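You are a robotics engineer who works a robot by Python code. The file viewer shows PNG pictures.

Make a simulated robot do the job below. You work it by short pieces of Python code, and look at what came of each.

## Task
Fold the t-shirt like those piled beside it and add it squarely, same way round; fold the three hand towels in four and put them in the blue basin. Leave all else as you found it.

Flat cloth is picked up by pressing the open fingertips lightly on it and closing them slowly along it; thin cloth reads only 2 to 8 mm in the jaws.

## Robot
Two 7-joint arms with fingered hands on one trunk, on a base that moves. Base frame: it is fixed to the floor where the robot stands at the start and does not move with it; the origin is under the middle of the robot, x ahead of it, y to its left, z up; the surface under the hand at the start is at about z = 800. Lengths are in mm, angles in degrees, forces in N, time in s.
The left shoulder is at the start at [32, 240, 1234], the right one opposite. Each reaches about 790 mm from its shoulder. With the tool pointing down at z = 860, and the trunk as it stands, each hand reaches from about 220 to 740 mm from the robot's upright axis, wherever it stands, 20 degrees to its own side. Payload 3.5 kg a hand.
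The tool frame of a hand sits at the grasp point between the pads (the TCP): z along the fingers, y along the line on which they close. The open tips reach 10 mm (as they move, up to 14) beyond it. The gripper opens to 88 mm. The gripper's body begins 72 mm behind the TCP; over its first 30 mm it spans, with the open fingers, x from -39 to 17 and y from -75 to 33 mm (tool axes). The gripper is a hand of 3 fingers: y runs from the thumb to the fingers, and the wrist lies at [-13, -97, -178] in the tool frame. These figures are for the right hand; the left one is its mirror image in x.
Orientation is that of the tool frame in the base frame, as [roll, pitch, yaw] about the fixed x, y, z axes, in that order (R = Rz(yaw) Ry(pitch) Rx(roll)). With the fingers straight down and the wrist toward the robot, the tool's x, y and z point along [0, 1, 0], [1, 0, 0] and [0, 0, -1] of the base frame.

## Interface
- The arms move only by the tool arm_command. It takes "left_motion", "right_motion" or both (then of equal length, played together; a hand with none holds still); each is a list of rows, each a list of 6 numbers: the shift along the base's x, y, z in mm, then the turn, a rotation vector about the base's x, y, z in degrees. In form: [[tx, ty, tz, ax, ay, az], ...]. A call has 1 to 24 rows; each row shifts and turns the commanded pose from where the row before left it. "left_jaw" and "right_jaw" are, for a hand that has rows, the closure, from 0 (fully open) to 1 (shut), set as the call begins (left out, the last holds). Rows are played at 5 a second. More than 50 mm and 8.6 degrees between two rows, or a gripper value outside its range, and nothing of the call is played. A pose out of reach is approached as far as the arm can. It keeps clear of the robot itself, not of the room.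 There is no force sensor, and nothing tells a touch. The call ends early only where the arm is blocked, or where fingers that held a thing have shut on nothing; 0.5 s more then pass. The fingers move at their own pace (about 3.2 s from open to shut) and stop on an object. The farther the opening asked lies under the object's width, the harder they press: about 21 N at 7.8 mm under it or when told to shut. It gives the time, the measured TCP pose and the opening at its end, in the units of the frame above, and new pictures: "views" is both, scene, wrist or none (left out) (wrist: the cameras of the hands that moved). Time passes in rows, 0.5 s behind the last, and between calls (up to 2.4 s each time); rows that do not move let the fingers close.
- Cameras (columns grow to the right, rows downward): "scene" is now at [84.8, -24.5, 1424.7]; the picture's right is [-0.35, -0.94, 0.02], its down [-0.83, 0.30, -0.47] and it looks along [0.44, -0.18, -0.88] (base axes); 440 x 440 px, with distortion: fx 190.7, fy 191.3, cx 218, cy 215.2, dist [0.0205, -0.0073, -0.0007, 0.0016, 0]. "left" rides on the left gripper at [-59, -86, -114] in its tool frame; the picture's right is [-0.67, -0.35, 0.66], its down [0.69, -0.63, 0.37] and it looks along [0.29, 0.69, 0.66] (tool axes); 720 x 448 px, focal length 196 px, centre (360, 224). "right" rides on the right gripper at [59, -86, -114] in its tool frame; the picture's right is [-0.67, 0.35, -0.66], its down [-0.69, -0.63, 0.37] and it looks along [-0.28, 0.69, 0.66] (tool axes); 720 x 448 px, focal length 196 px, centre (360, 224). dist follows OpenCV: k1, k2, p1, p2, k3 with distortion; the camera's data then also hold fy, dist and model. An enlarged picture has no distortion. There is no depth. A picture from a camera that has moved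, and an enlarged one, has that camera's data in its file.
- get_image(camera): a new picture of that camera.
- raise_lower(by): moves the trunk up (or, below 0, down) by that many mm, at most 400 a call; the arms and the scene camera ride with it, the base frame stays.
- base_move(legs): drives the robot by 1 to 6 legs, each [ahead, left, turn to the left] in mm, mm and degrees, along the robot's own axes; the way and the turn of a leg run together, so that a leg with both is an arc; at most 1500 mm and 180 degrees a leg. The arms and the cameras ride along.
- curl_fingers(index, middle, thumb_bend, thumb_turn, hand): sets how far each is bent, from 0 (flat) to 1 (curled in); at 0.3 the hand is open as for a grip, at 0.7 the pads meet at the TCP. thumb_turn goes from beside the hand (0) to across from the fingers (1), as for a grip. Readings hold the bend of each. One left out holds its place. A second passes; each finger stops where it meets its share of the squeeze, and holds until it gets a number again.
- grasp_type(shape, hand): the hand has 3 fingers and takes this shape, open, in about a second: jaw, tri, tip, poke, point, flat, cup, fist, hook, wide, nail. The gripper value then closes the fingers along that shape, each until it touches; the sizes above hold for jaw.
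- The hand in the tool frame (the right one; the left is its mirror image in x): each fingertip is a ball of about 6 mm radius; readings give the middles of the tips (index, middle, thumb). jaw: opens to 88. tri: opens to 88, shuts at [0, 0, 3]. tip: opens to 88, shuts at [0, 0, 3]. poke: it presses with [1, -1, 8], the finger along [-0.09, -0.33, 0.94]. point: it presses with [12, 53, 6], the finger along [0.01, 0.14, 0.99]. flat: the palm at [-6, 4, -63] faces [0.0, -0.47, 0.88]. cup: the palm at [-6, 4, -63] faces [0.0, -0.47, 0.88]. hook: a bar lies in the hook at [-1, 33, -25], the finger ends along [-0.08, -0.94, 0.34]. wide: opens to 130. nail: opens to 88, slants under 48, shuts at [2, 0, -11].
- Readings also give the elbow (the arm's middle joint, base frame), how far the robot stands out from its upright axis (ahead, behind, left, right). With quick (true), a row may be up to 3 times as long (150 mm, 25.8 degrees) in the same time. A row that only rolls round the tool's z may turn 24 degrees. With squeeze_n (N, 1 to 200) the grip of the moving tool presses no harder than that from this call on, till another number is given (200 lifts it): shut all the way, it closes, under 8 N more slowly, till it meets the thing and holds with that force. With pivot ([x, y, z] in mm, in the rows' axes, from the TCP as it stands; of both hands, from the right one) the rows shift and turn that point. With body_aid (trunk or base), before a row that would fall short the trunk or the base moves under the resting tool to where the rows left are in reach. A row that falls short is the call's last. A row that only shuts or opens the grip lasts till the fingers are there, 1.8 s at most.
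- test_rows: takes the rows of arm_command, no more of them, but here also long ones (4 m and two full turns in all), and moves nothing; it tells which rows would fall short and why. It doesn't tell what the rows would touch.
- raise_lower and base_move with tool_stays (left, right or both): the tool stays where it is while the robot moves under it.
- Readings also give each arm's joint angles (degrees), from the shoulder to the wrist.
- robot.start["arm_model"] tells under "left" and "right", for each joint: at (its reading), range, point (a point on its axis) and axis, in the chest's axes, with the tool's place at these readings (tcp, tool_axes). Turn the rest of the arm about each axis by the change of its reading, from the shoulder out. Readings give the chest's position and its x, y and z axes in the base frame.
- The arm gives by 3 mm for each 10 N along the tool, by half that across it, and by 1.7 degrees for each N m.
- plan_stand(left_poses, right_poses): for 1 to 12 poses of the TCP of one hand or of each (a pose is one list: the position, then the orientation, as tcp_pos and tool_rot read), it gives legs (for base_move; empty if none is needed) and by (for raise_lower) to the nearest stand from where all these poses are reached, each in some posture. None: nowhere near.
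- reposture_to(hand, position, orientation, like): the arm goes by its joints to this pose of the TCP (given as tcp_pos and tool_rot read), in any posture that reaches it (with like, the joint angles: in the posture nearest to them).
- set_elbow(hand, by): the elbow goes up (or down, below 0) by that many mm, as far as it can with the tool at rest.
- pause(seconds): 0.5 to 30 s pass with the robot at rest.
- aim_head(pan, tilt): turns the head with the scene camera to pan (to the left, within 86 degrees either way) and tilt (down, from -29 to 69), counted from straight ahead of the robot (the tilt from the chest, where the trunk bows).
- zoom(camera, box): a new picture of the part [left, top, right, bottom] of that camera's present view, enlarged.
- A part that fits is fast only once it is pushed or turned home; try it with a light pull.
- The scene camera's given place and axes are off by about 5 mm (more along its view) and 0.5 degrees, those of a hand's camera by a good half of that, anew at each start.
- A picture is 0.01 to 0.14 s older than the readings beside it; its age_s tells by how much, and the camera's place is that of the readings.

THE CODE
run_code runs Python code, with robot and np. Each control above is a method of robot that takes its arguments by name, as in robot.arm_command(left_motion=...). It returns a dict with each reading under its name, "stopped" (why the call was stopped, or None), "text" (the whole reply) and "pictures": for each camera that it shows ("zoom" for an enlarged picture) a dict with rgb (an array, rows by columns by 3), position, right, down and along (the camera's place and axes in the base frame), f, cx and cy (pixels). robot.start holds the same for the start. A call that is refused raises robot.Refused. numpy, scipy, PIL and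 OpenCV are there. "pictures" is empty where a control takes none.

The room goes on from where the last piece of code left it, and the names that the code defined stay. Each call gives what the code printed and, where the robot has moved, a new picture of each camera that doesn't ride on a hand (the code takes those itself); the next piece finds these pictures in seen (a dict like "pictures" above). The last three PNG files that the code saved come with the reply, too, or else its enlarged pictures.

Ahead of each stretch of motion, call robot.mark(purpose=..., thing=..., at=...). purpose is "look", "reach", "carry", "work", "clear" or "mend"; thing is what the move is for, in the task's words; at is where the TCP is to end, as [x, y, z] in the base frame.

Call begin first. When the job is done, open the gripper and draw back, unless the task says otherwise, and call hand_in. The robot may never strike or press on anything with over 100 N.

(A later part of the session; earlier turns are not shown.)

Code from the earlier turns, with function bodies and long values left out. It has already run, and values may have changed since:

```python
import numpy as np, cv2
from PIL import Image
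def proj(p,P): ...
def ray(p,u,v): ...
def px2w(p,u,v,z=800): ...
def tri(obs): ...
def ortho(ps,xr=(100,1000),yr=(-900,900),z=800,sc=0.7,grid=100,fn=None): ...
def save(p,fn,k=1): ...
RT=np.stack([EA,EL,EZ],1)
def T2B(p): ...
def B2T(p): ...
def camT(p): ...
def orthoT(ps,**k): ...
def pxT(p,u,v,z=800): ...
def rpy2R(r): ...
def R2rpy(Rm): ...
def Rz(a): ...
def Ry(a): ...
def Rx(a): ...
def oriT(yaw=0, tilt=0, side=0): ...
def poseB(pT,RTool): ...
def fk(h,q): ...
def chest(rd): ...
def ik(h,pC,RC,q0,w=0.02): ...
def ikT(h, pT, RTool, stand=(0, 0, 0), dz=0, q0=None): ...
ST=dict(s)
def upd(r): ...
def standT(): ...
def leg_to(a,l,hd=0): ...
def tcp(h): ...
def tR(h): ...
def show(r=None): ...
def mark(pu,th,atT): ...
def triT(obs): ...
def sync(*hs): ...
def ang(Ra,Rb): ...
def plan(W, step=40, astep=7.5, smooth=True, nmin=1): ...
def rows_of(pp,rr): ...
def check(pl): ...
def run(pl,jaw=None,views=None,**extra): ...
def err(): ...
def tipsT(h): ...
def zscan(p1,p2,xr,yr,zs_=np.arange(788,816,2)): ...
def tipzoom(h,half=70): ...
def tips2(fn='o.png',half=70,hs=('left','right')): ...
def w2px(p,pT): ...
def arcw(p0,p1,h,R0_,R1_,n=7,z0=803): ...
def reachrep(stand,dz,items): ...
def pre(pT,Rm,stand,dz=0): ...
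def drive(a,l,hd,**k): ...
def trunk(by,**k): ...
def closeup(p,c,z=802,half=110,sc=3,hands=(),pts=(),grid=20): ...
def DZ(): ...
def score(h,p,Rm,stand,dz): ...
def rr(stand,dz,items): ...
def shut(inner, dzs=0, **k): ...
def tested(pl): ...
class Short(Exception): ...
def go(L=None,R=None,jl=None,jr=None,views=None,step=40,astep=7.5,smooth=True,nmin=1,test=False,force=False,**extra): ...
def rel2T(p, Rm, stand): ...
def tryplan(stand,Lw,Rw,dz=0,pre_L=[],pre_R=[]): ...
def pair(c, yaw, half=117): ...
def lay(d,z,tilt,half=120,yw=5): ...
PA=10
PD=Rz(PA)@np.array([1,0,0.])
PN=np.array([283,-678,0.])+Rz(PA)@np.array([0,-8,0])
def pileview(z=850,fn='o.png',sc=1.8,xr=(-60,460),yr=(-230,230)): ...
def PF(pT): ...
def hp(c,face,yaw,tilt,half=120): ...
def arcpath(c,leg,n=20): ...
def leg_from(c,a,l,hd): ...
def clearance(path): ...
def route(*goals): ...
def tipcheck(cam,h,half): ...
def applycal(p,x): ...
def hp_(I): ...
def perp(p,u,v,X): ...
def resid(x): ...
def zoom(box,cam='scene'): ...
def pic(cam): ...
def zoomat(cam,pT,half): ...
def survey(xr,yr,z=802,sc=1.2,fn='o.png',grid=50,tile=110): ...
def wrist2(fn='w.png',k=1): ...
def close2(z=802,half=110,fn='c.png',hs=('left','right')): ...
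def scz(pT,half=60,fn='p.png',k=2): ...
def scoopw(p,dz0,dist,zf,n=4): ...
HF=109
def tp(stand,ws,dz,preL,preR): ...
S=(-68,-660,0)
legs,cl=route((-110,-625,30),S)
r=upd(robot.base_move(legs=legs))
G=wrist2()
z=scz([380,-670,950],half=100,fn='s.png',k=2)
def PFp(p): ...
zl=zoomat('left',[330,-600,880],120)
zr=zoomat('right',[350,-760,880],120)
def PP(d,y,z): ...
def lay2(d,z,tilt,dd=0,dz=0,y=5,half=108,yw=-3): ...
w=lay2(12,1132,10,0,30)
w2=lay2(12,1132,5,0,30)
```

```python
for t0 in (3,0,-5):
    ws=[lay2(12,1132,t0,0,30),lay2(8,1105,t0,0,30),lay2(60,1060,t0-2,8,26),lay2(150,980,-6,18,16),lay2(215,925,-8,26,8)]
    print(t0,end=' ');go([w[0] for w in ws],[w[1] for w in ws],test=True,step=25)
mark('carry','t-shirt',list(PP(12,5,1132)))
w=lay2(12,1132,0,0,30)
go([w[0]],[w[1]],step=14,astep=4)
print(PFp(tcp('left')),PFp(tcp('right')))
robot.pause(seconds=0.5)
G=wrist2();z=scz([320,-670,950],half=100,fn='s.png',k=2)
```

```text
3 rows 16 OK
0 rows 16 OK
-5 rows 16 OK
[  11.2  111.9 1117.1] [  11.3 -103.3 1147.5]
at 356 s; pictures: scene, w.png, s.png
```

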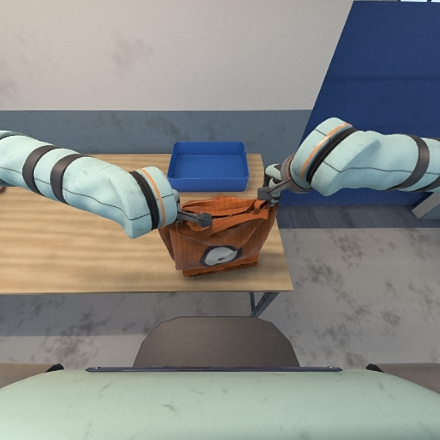

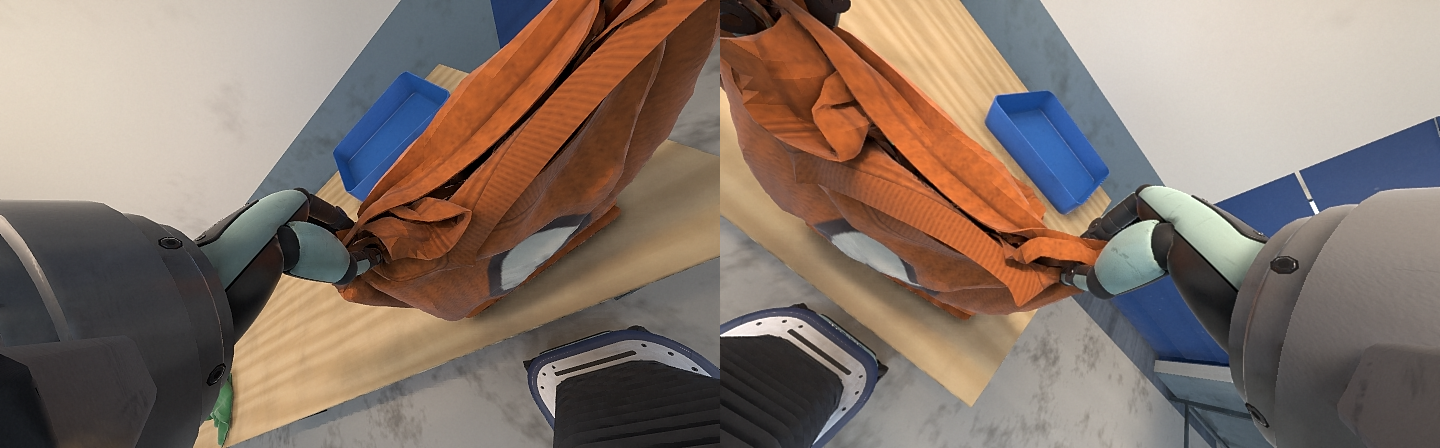

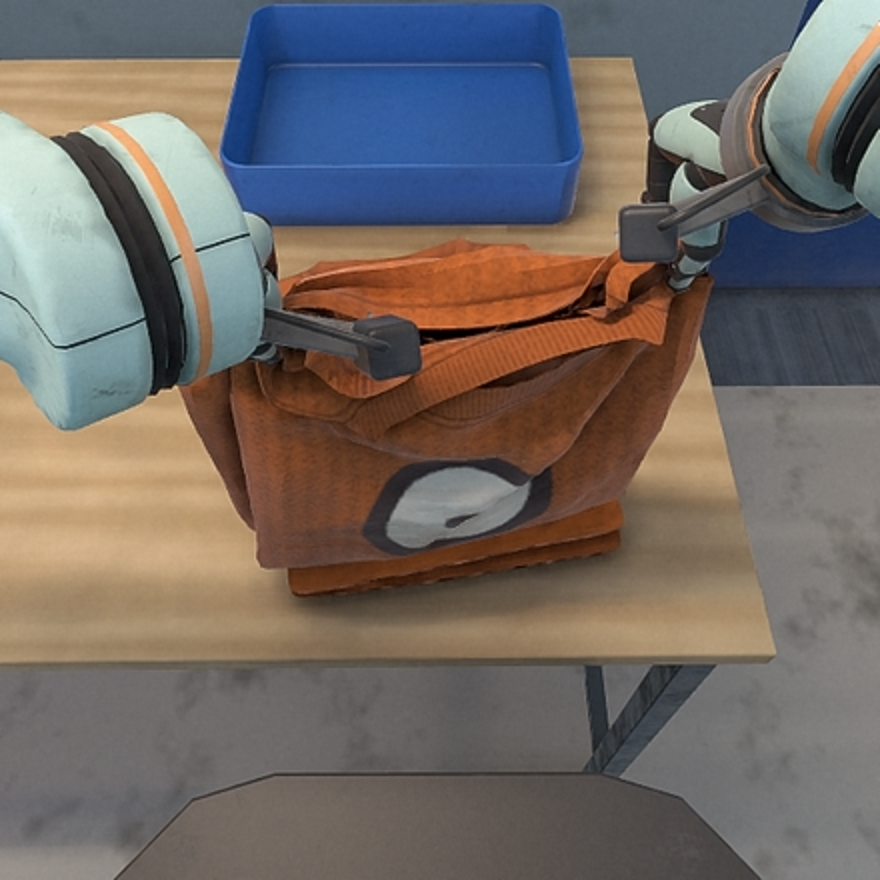

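```python
for nm,o in [('hangL',[(z,260/2,566/2),(G[0],452,320)]),('basin R',[(z,578/2,160/2),(G[1],1061-720,213)]),('basinL',[(z,226/2,162/2),(G[0],347,192)])]:
    X,e=triT(o);print(nm,X,PFp(X),e)
for u,v in[(260,566),(420,557),(545,515),(618,497)]: print([PFp(pxT(z,u/2,v/2,zz))[:2] for zz in (835,860,900)])
print(pxT(z,250/2,166/2,900),pxT(z,560/2,166/2,900),pxT(z,260/2,224/2,800),pxT(z,555/2,223/2,800))
```

```text
hangL [ 257.5 -536.4  876.9] [ -0.5 151.9 876.9] [array([1.1, 0.5]), array([-1.2,  0.1])]
basin R [ 200.  -720.3 1299.1] [ -89.1  -19.2 1299.1] [array([20.2, 21.6]), array([nan, nan])]
basinL [ 662.  -455.8  907.7] [411.8 161.  907.7] [array([-0.2,  0.1]), array([ 0. , -0.2])]
[array([ 18.5, 159.7]), array([  7.7, 156. ]), array([ -9.5, 150. ])]
[array([ 2.9, 35.2]), array([-7.3, 36.3]), array([-23.5,  38.1])]
[array([ 19.5, -70.9]), array([  8.7, -65.7]), array([ -8.6, -57.2])]
[array([  24. , -134.4]), array([  13.1, -126.6]), array([  -4.5, -114.2])]
[ 665.03455293 -478.17798601  900.        ] [ 662.58540044 -789.4195216   900.        ] [ 682.13591397 -468.79052999  800.        ] [ 681.04307449 -796.50418573  800.        ]
at 356 s; pictures: none, as the robot has not moved
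```

```python
mark('carry','t-shirt',list(PP(200,0,935)))
ws=[lay2(3,1112,-2,0,30,y=-3),lay2(3,1088,-3,0,30,y=-3),lay2(55,1050,-4,6,26,y=-2),lay2(130,992,-6,16,18,y=0),lay2(195,935,-8,24,10,y=2)]
go([w[0] for w in ws],[w[1] for w in ws],step=[10,12,20,22,20])
print(PFp(tcp('left')),PFp(tcp('right')),ST['left_finger_gap'])
G=wrist2();z=scz([400,-665,880],half=80,fn='s.png',k=2)
```

```text
[182.  109.2 930.3] [ 206.4 -105.8  940.2] 11.5
at 360 s; pictures: scene, w.png, s.png
```

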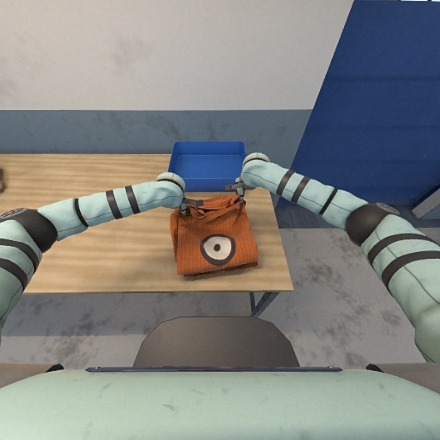

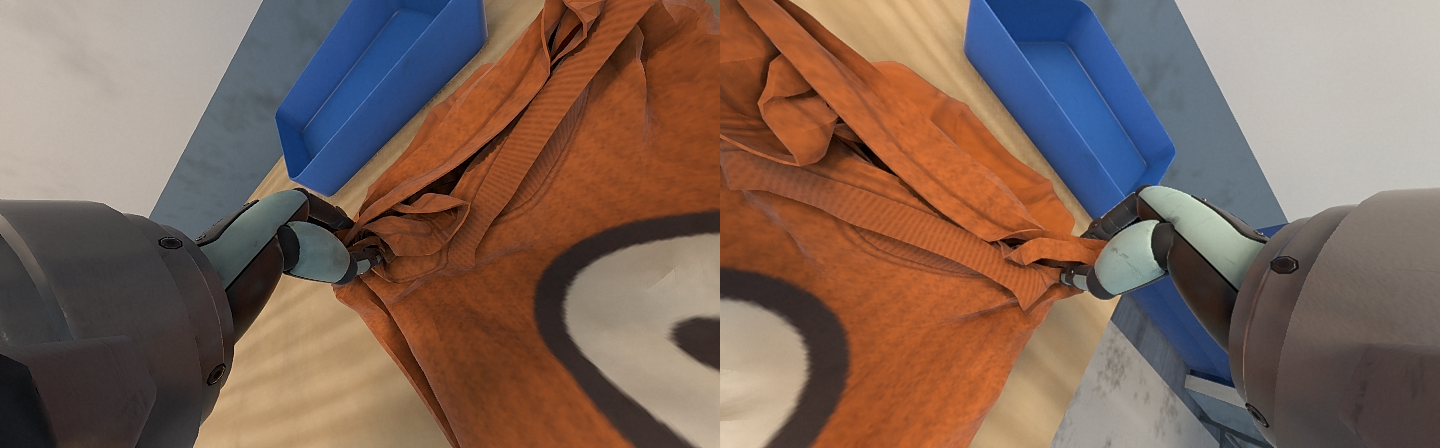

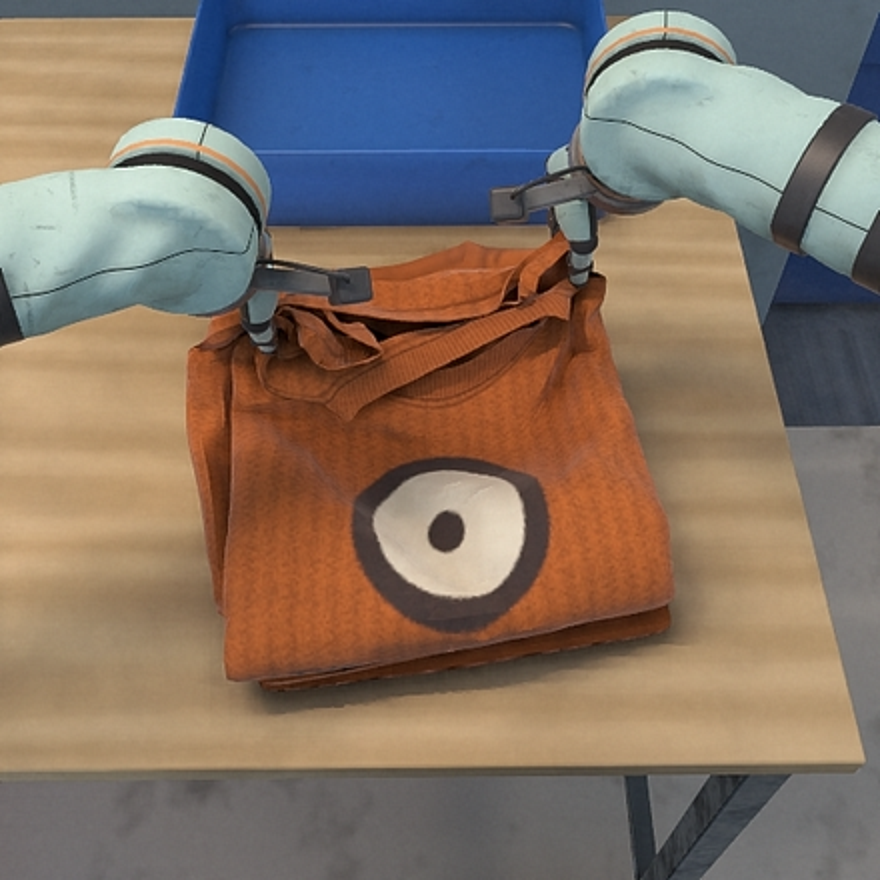

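```python
for tl in (-8,-14,-20):
    ws=[lay2(240,893,tl,30,4,y=2),lay2(272,862,tl,36,0,y=2)]
    print(tl,end=' ');go([w[0] for w in ws],[w[1] for w in ws],test=True,step=20)
def pv(z=850,fn='o.png',sc=1.9,xr=(-60,420),yr=(-230,230)):
    p=pic('scene');u,v=w2px(p,PN+PD*170+[0,0,z])
    zz=[p,zoom([u-80,v-80,u+80,v+80]),zoom([u-55,v-50,u+55,v+60])]
    Rp=Rz(PA);qs=[]
    for q in zz:
        q=camT(q);q['position']=Rp.T@(q['position']-PN)
        for k in('right','down','along'): q[k]=Rp.T@q[k]
        qs.append(q)
    ortho(qs,xr=xr,yr=yr,z=z,sc=sc,grid=50,fn=fn);return zz
zz=pv(845)
```

```text
-8 rows 6 right hand would fall short: row 6 (row 6: the arm is stretched; short by 14.0 mm and 0.0 degrees; the last pose is in reach with the trunk moved by -100.0 mm; with body_aid the robot looks for a place from which the rows are in reach)
left 
-14 rows 6 right hand would fall short: row 5, 6 (row 5: the arm is stretched; short by 13.0 mm and 0.0 degrees; the last pose is in reach with the trunk moved by -150.0 mm; with body_aid the robot looks for a place from which the rows are in reach)
left 
-20 rows 6 right hand would fall short: row 4, 5, 6 (row 4: the arm is stretched; short by 12.0 mm and 1.0 degrees; the last pose is in reach with the trunk moved by -200.0 mm; with body_aid the robot looks for a place from which the rows are in reach)
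left
at 363 s; pictures: scene, o.png
```

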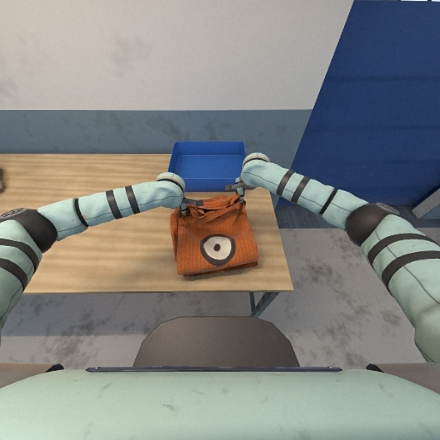

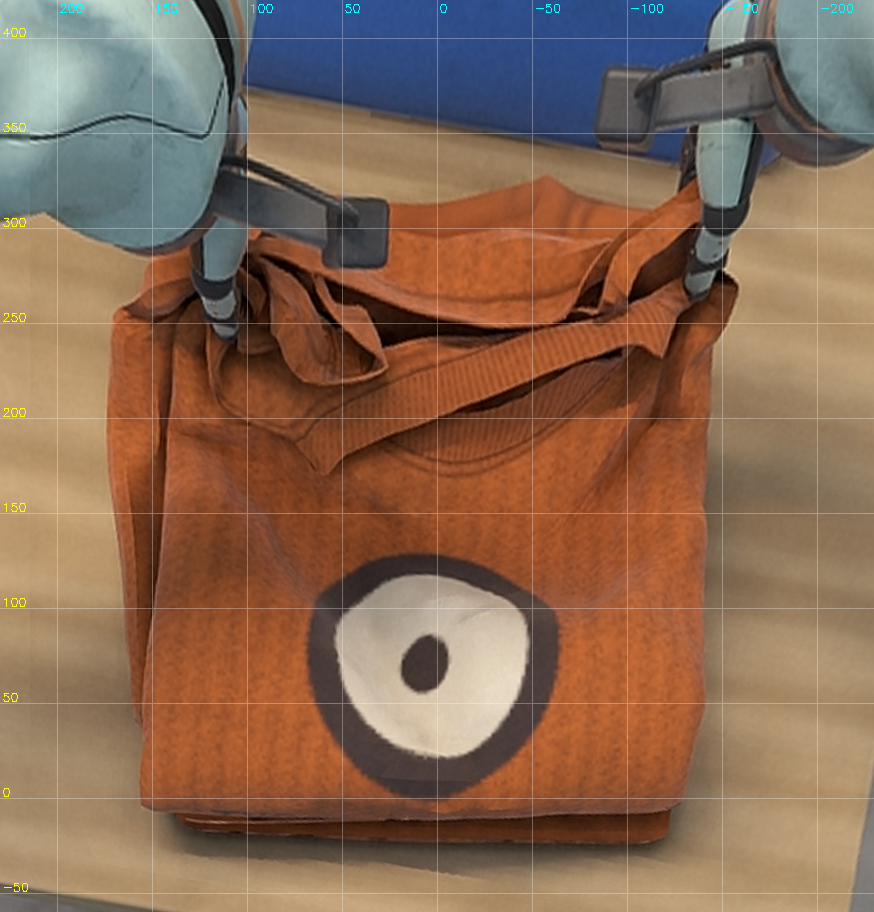

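```python
mark('carry','t-shirt',list(PP(272,0,862)))
trunk(-130,tool_stays='both');print(DZ(),PFp(tcp('left')),PFp(tcp('right')))
for tl in (-15,-12,-8):
    ws=[lay2(238,895,tl,30,4,y=-2),lay2(268,866,tl,34,0,y=-3)]
    pl=plan({'left':[w[0] for w in ws],'right':[w[1] for w in ws]},18);ok,t=tested(pl);print(tl,ok)
    if ok: break
go([w[0] for w in ws],[w[1] for w in ws],step=18)
print(PFp(tcp('left')),PFp(tcp('right')),ST['left_finger_gap'])
G=wrist2();zz=pv(850)
```

```text
-100.90000000000009 [181.8 109.4 931.6] [ 206.1 -105.4  941.2]
-15 True
[250.6 105.3 865.1] [ 285.3 -111.6  864.9] 11.5
at 369 s; pictures: scene, w.png, o.png
```

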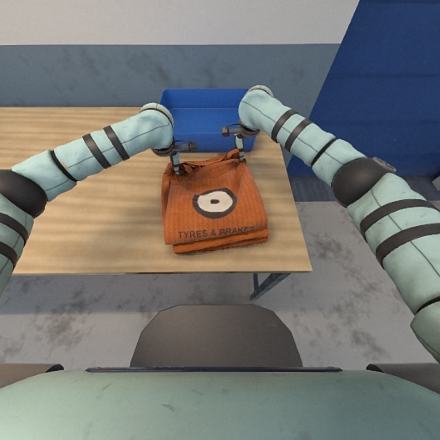

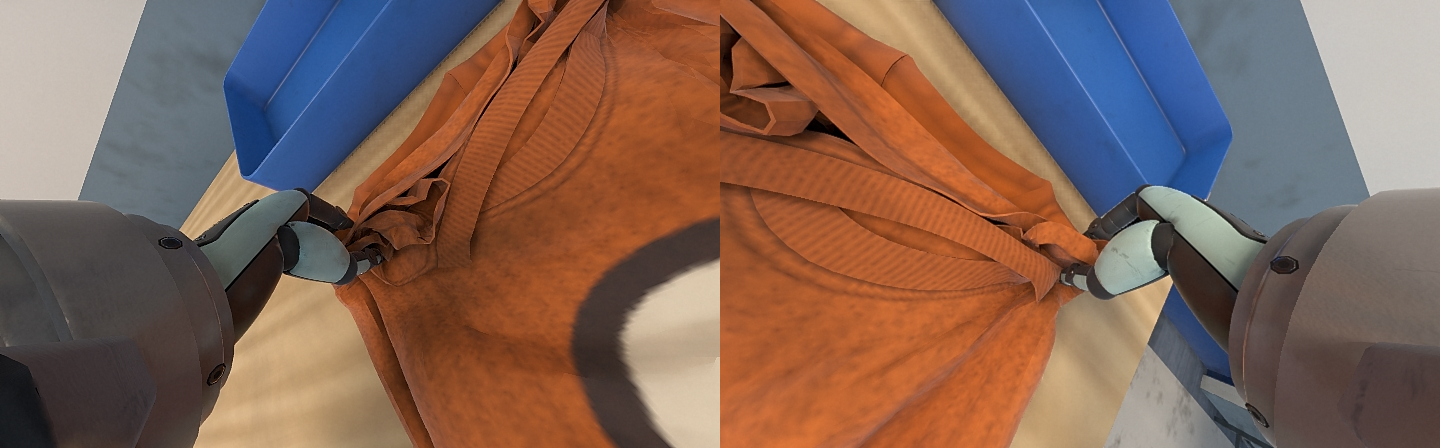

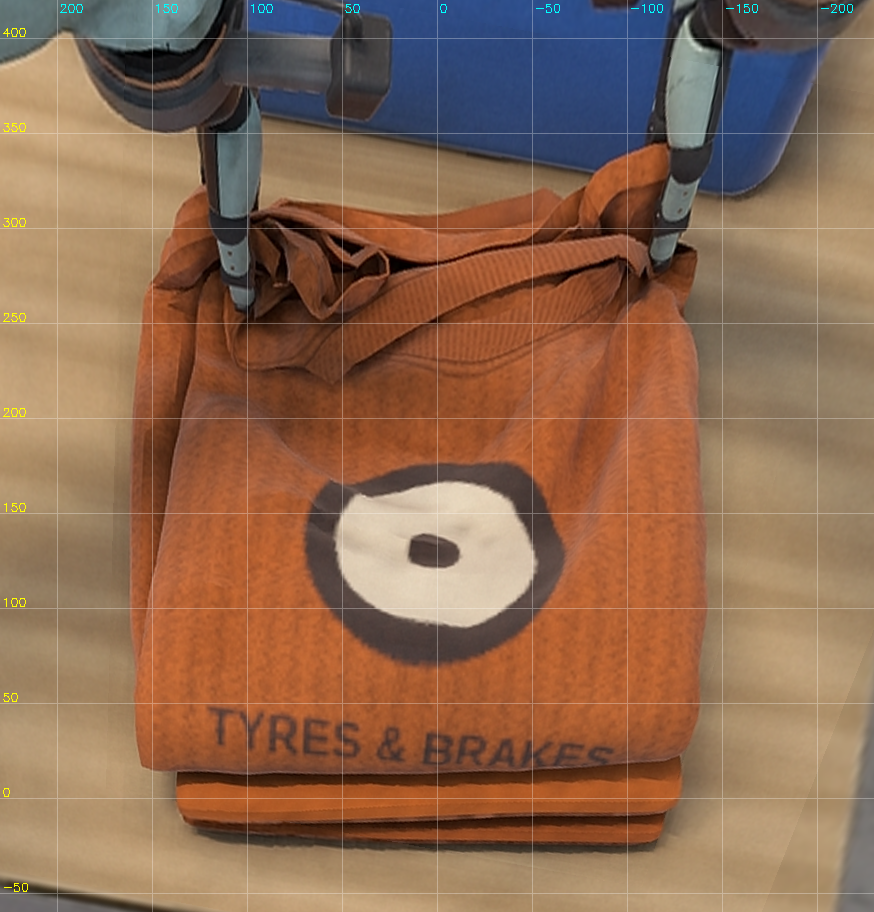

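```python
z=zz[2];save(z,'s.png',2)
save(zoomat('left',PP(230,90,860),130),'p.png',1.5)
print(B2T(z['position']))
```

```text
[  81.61967033 -667.59407217 1328.41246361]
at 371 s; pictures: s.png, p.png
```

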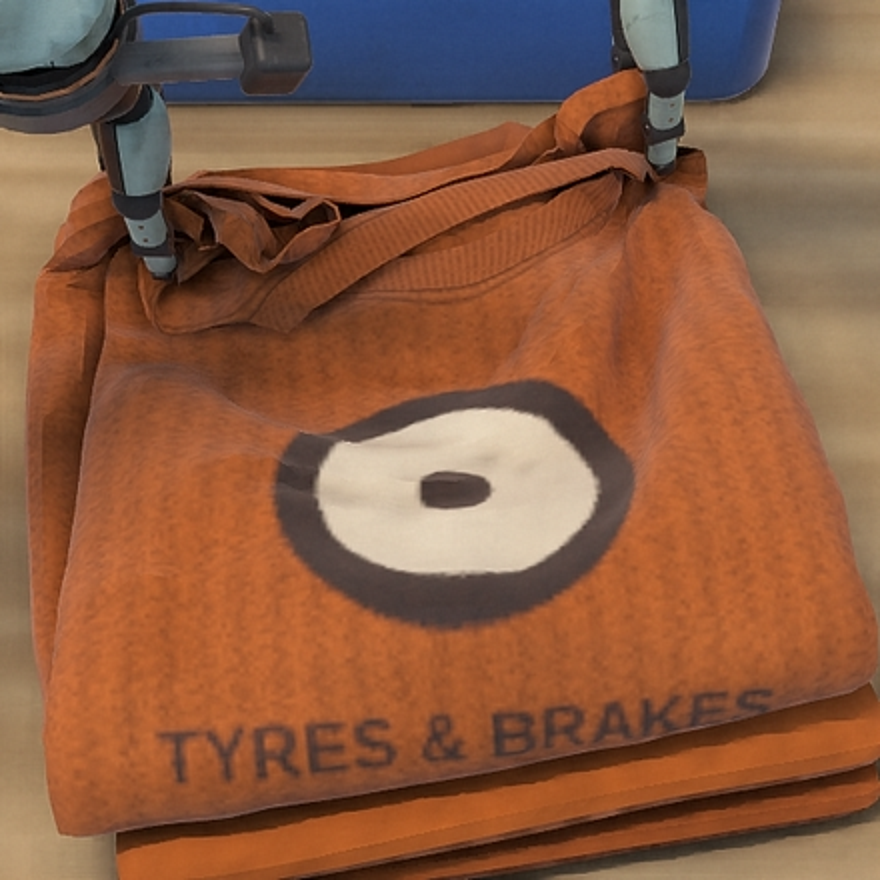

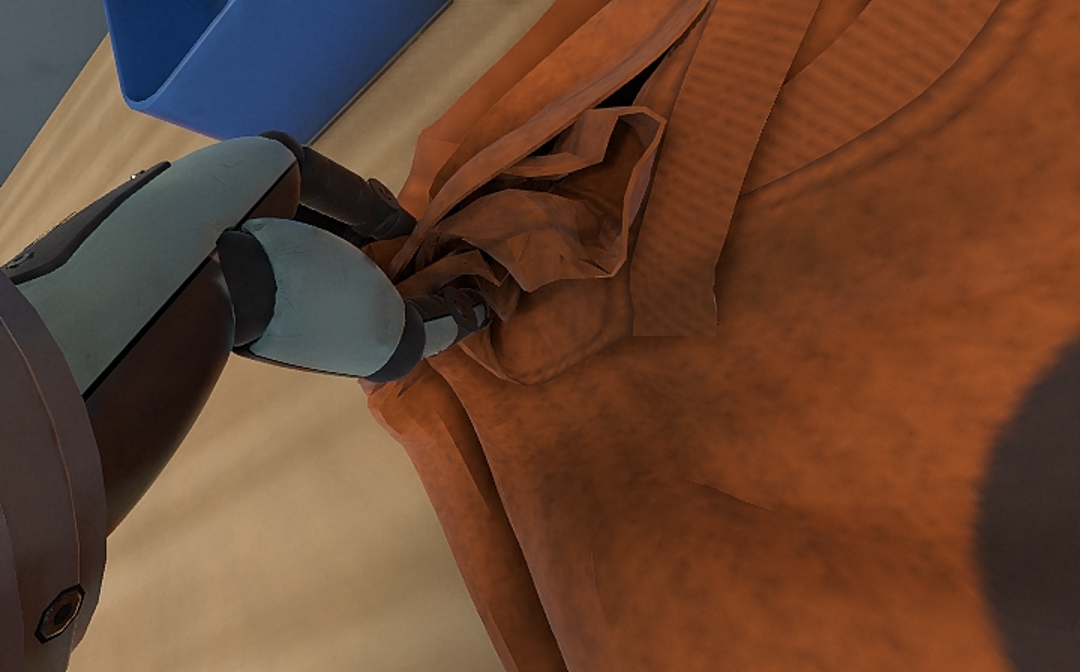

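```python
mark('clear','t-shirt',list(PP(255,0,915)))
w0=lay2(264,862,-15,34,0,y=-3);w1=lay2(266,866,-12,34,0,y=-3);w2=lay2(250,915,-5,30,0,y=-3,half=112)
go([w0[0],w1[0],w2[0]],[w0[1],w1[1],w2[1]],jl=0.6,jr=0.6,step=[2,1.2,14])
print(PFp(tcp('left')),PFp(tcp('right')),ST['left_finger_gap'])
G=wrist2();zz=pv(850);save(zz[2],'s.png',2)
```

```text
[235.1 109.  914.1] [ 265.  -115.6  914. ] 34.0
at 375 s; pictures: scene, w.png, o.png, s.png
```

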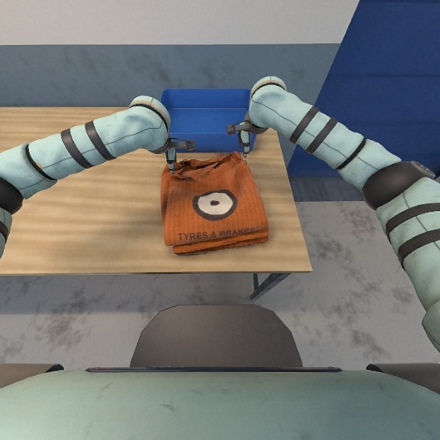

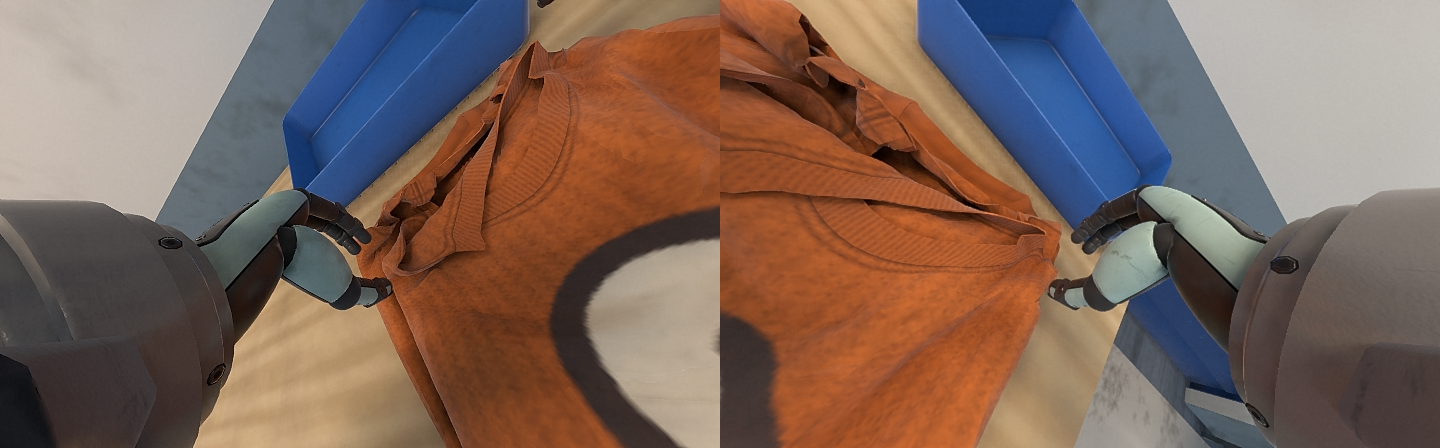

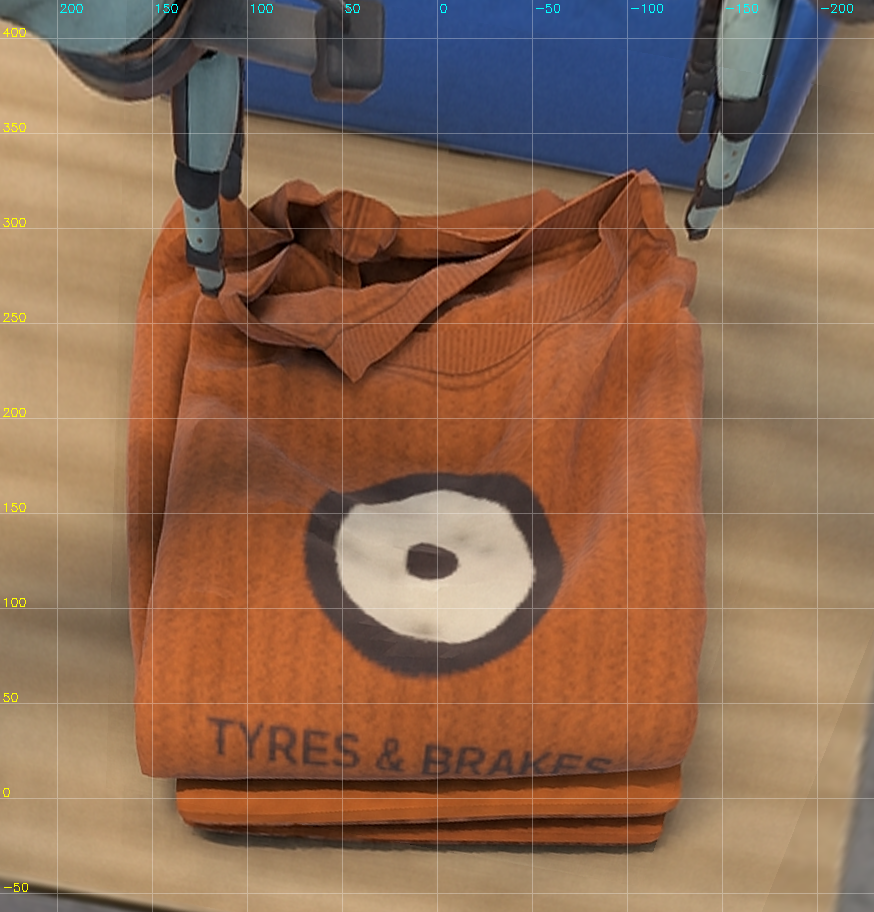

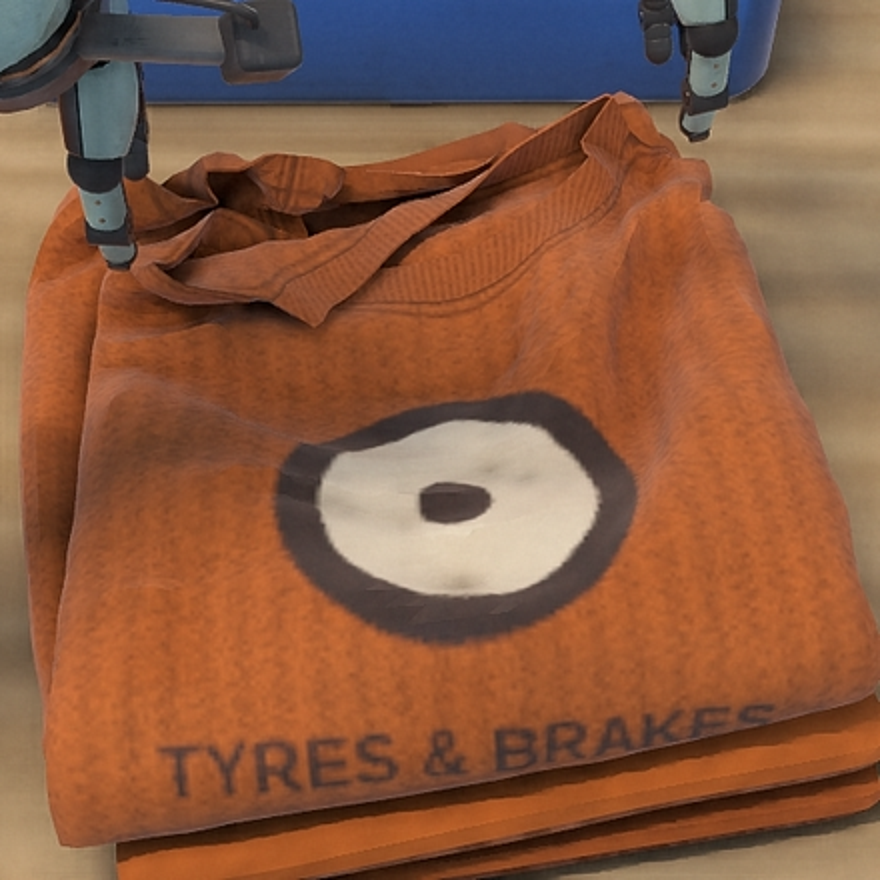

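```python
from scipy.ndimage import uniform_filter, gaussian_filter, median_filter
def stereo(ps,xr,yr,zs,frame=None,win=13,sc=1.0,fn='h.png',k=2.2,grid=50,thr=0.3):
    # ps: list of lists of pictures (one list for each camera); frame: (origin,yaw) in table frame
    O,yw=frame if frame else (np.zeros(3),0)
    H=int((xr[1]-xr[0])*sc);W=int((yr[1]-yr[0])*sc)
    X,Y=np.meshgrid(xr[1]-np.arange(H)/sc,yr[1]-np.arange(W)/sc,indexing='ij')
    P0=(np.stack([X,Y,0*X],-1)@Rz(yw).T+O)@RT.T
    gs=[[(q,(lambda g:g-gaussian_filter(g,8))(gaussian_filter(np.log(q['rgb'].astype(np.float32).mean(2)+10),0.9))) for q in c if q is not None] for c in ps]
    vol=[]
    for z in zs:
        ims=[]
        for c in gs:
            im=np.zeros((H,W),np.float32);M=np.zeros((H,W),bool)
            for q,g in c:
                uv=np.nan_to_num(proj(q,P0+[0,0,z]),nan=-10).astype(np.float32);h,w=g.shape
                m=(uv[...,0]>=1)&(uv[...,0]<w-2)&(uv[...,1]>=1)&(uv[...,1]<h-2)
                im[m]=cv2.remap(g,uv[...,0],uv[...,1],cv2.INTER_LINEAR)[m];M|=m
            im=gaussian_filter(im,0.9);im=im-gaussian_filter(im,4);ims.append((im,M))
        S=np.zeros((H,W));N=np.zeros((H,W))
        for i in range(len(ims)):
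            for j in range(i):
                a,ma=ims[i];b,mb=ims[j];m=ma&mb
                n=uniform_filter(a*b,win)/np.sqrt(uniform_filter(a*a,win)*uniform_filter(b*b,win)+1e-12)
                S+=np.where(m,np.maximum(n,-0.1),0);N+=m
        vol.append(gaussian_filter(S/np.maximum(N,1)**0.7,2))
    vol=np.array(vol);Z=np.array(zs)[vol.argmax(0)].astype(float);Z=median_filter(Z,7);C=vol.max(0)
    col=cv2.applyColorMap(((Z-zs[0])/(zs[-1]-zs[0])*255).astype(np.uint8),cv2.COLORMAP_TURBO)[...,::-1].copy();col[C<thr]=60
    col=cv2.resize(col,None,fx=k,fy=k,interpolation=cv2.INTER_NEAREST)
    for x in np.arange(np.ceil(xr[0]/grid)*grid,xr[1],grid):
        r=int((xr[1]-x)*sc);cv2.putText(col,str(int(x)),(2,int(r*k)),0,0.4,(255,255,255),1)
        for y in np.arange(np.ceil(yr[0]/grid)*grid+grid*(yr[0]%grid==0),yr[1],grid):
            c=int((yr[1]-y)*sc)
            if r<H and c<W and C[r,c]>thr: cv2.putText(col,str(int(Z[r,c]-800)),(int(c*k)-8,int(r*k)+4),0,0.45,(0,0,0),1)
    for y in np.arange(np.ceil(yr[0]/grid)*grid,yr[1],grid): cv2.putText(col,str(int(y)),(int((yr[1]-y)*sc*k)-8,12),0,0.4,(255,255,255),1)
    Image.fromarray(col).save(fn);return Z,C
def camset(pT,sh=60,wh=130):
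    return [[zoomat('scene',pT,sh)]]+[[pic(h),zoomat(h,pT,wh)] for h in('left','right')]
cs=camset(PP(200,0,855))
Z,C=stereo(cs,(-30,380),(-190,190),list(range(800,912,2)),frame=(PN,PA),grid=25,win=17)
```

```text
at 375 s; pictures: h.png
```

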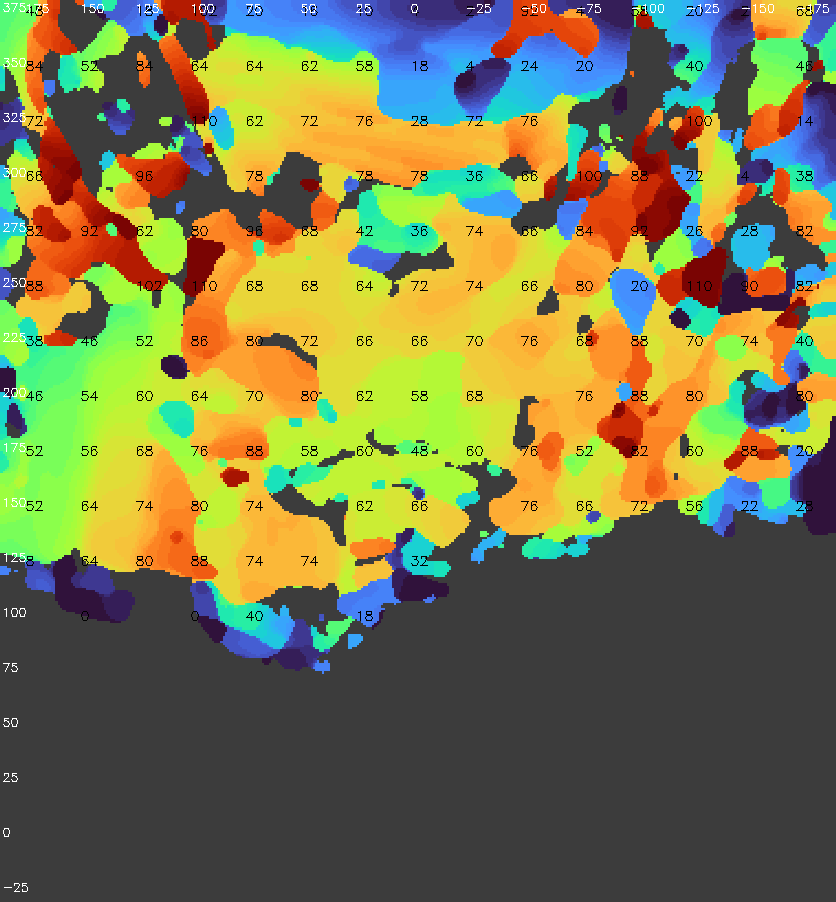

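```python
def thumbpose(d,y,z,tilt,yw=0,gap=66):
    R_=oriT(PA+yw,tilt);return PP(d,y,z)-R_@np.array([0,-gap/2,3.0]),R_
W=[thumbpose(175,85,905,22),thumbpose(172,72,880,28),thumbpose(200,68,870,28),thumbpose(240,70,873,28),thumbpose(280,72,883,28),thumbpose(312,72,886,26),thumbpose(312,72,915,24)]
go(W,None,test=True,step=14)
print([PFp(w[0]) for w in W])
mark('work','t-shirt',list(W[5][0]))
go(W[:3],None,jl=0.4,step=[20,12,12])
print([PFp(t) for t in tipsT('left')])
tips2('p.png',half=110,hs=('left',));save(zoomat('scene',PP(240,40,870),35),'s.png',2)
```

```text
rows 18 OK
[array([204.5,  85. , 920.1]), array([199.7,  72. , 898.1]), array([227.7,  68. , 888.1]), array([267.7,  70. , 891.1]), array([307.7,  72. , 901.1]), array([340.3,  72. , 903.2]), array([340.9,  72. , 931.2])]
[array([258.5,  61.9, 899.3]), array([257.3,  76.8, 899.1]), array([199.8,  67.6, 870.6])]
at 377 s; pictures: scene, p.png, s.png
```

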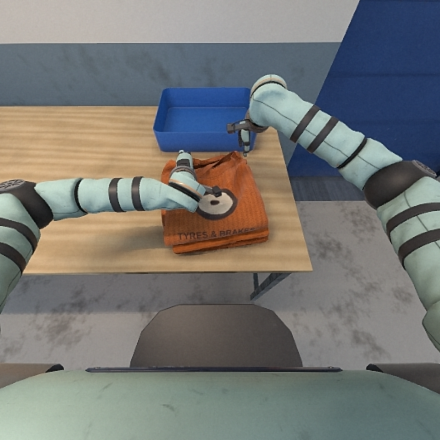

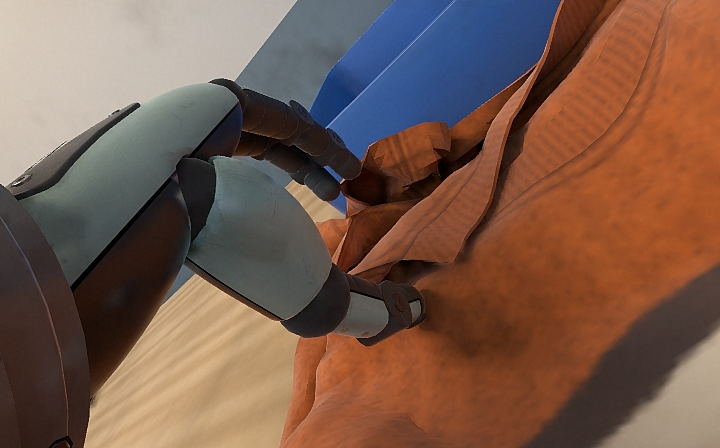

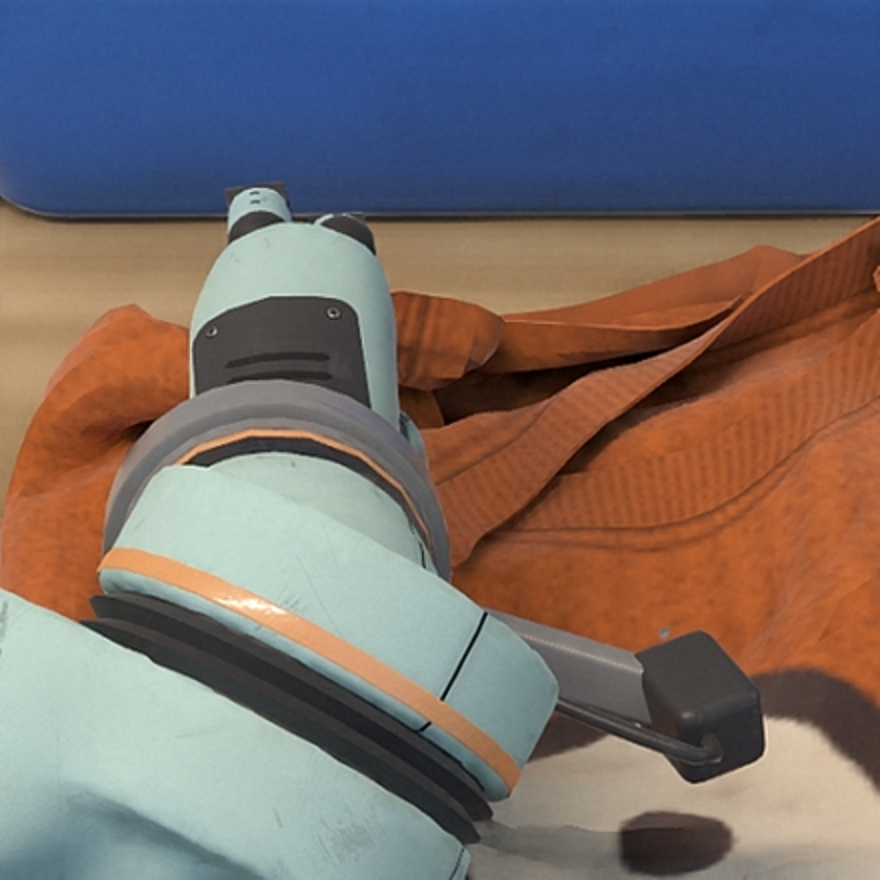

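```python
W2=[thumbpose(235,68,870,28),thumbpose(272,70,880,28),thumbpose(305,70,884,27)]
go(W2,None,step=13)
tips2('s.png',half=110,hs=('left',))
W3=[thumbpose(305,72,905,24),thumbpose(255,110,945,10)]
go(W3,None,step=[12,25])
G=wrist2();zz=pv(860)
```

```text
at 381 s; pictures: scene, s.png, w.png, o.png
```

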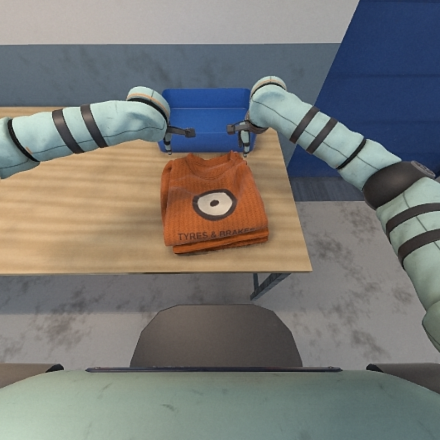

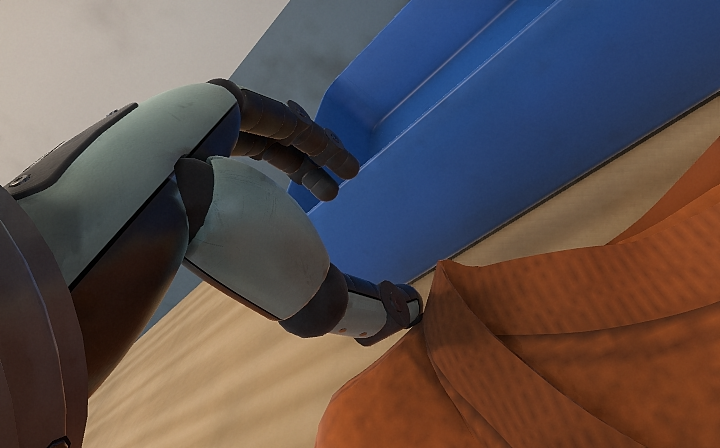

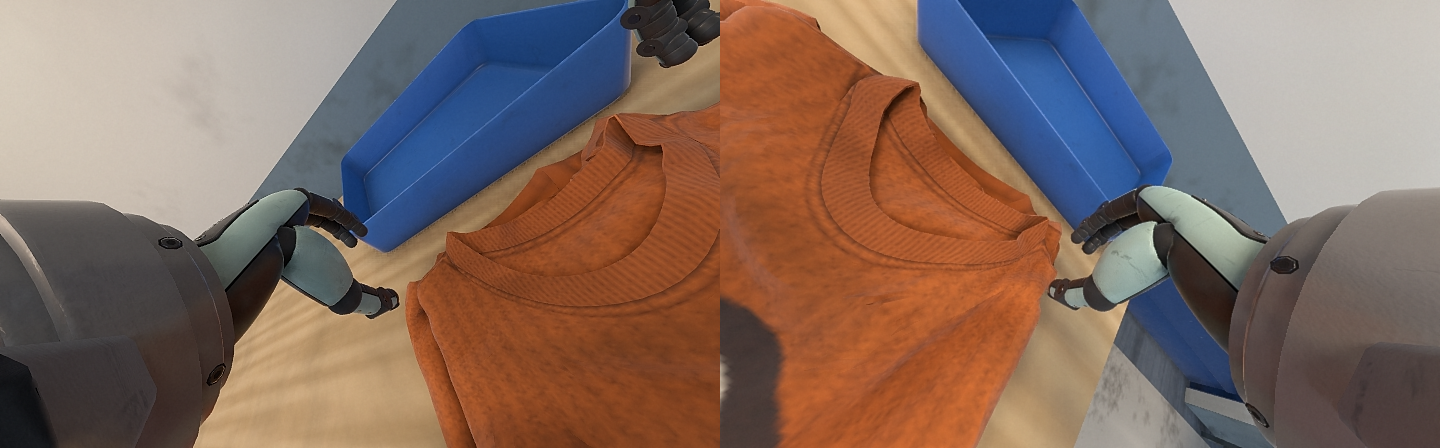

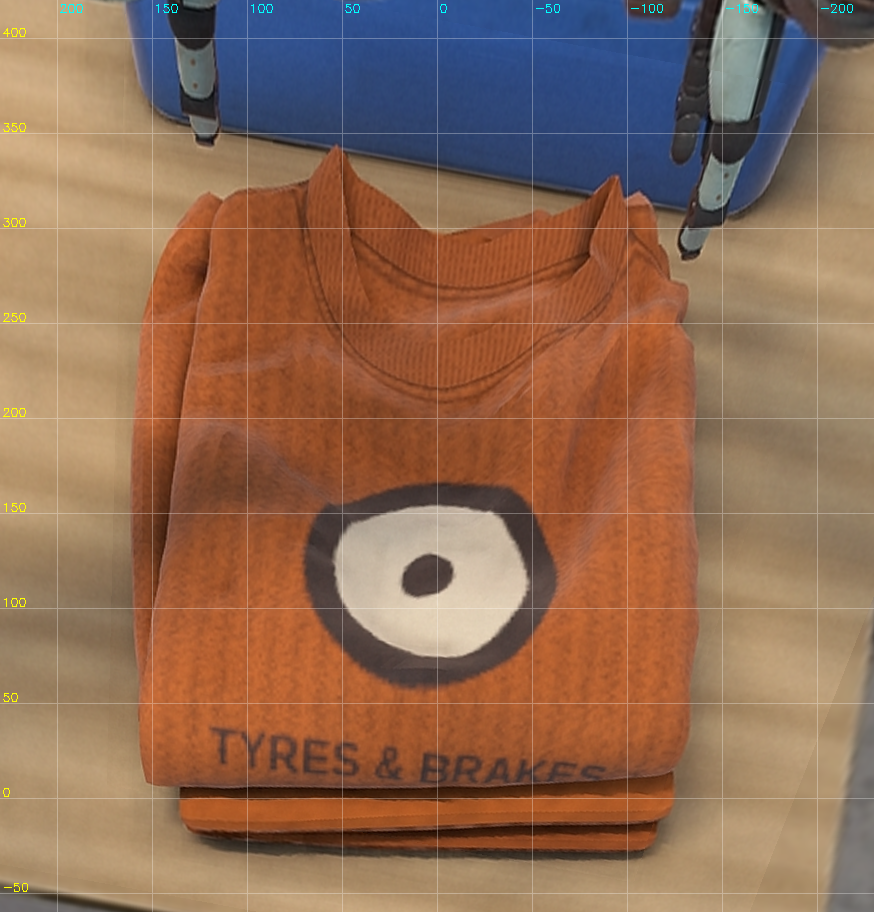

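```python
mark('clear','t-shirt',list(PP(110,0,1010)))
w=lay2(110,1010,0,0,0,y=5,half=150)
go([w[0]],[w[1]],step=35)
cs=camset(PP(170,5,860),sh=60,wh=120)
Z,C=stereo(cs,(-40,370),(-190,190),list(range(800,912,2)),frame=(PN,PA),grid=25,win=17)
G=wrist2();save(cs[0][0],'s.png',2)
```

```text
at 384 s; pictures: scene, h.png, w.png, s.png
```

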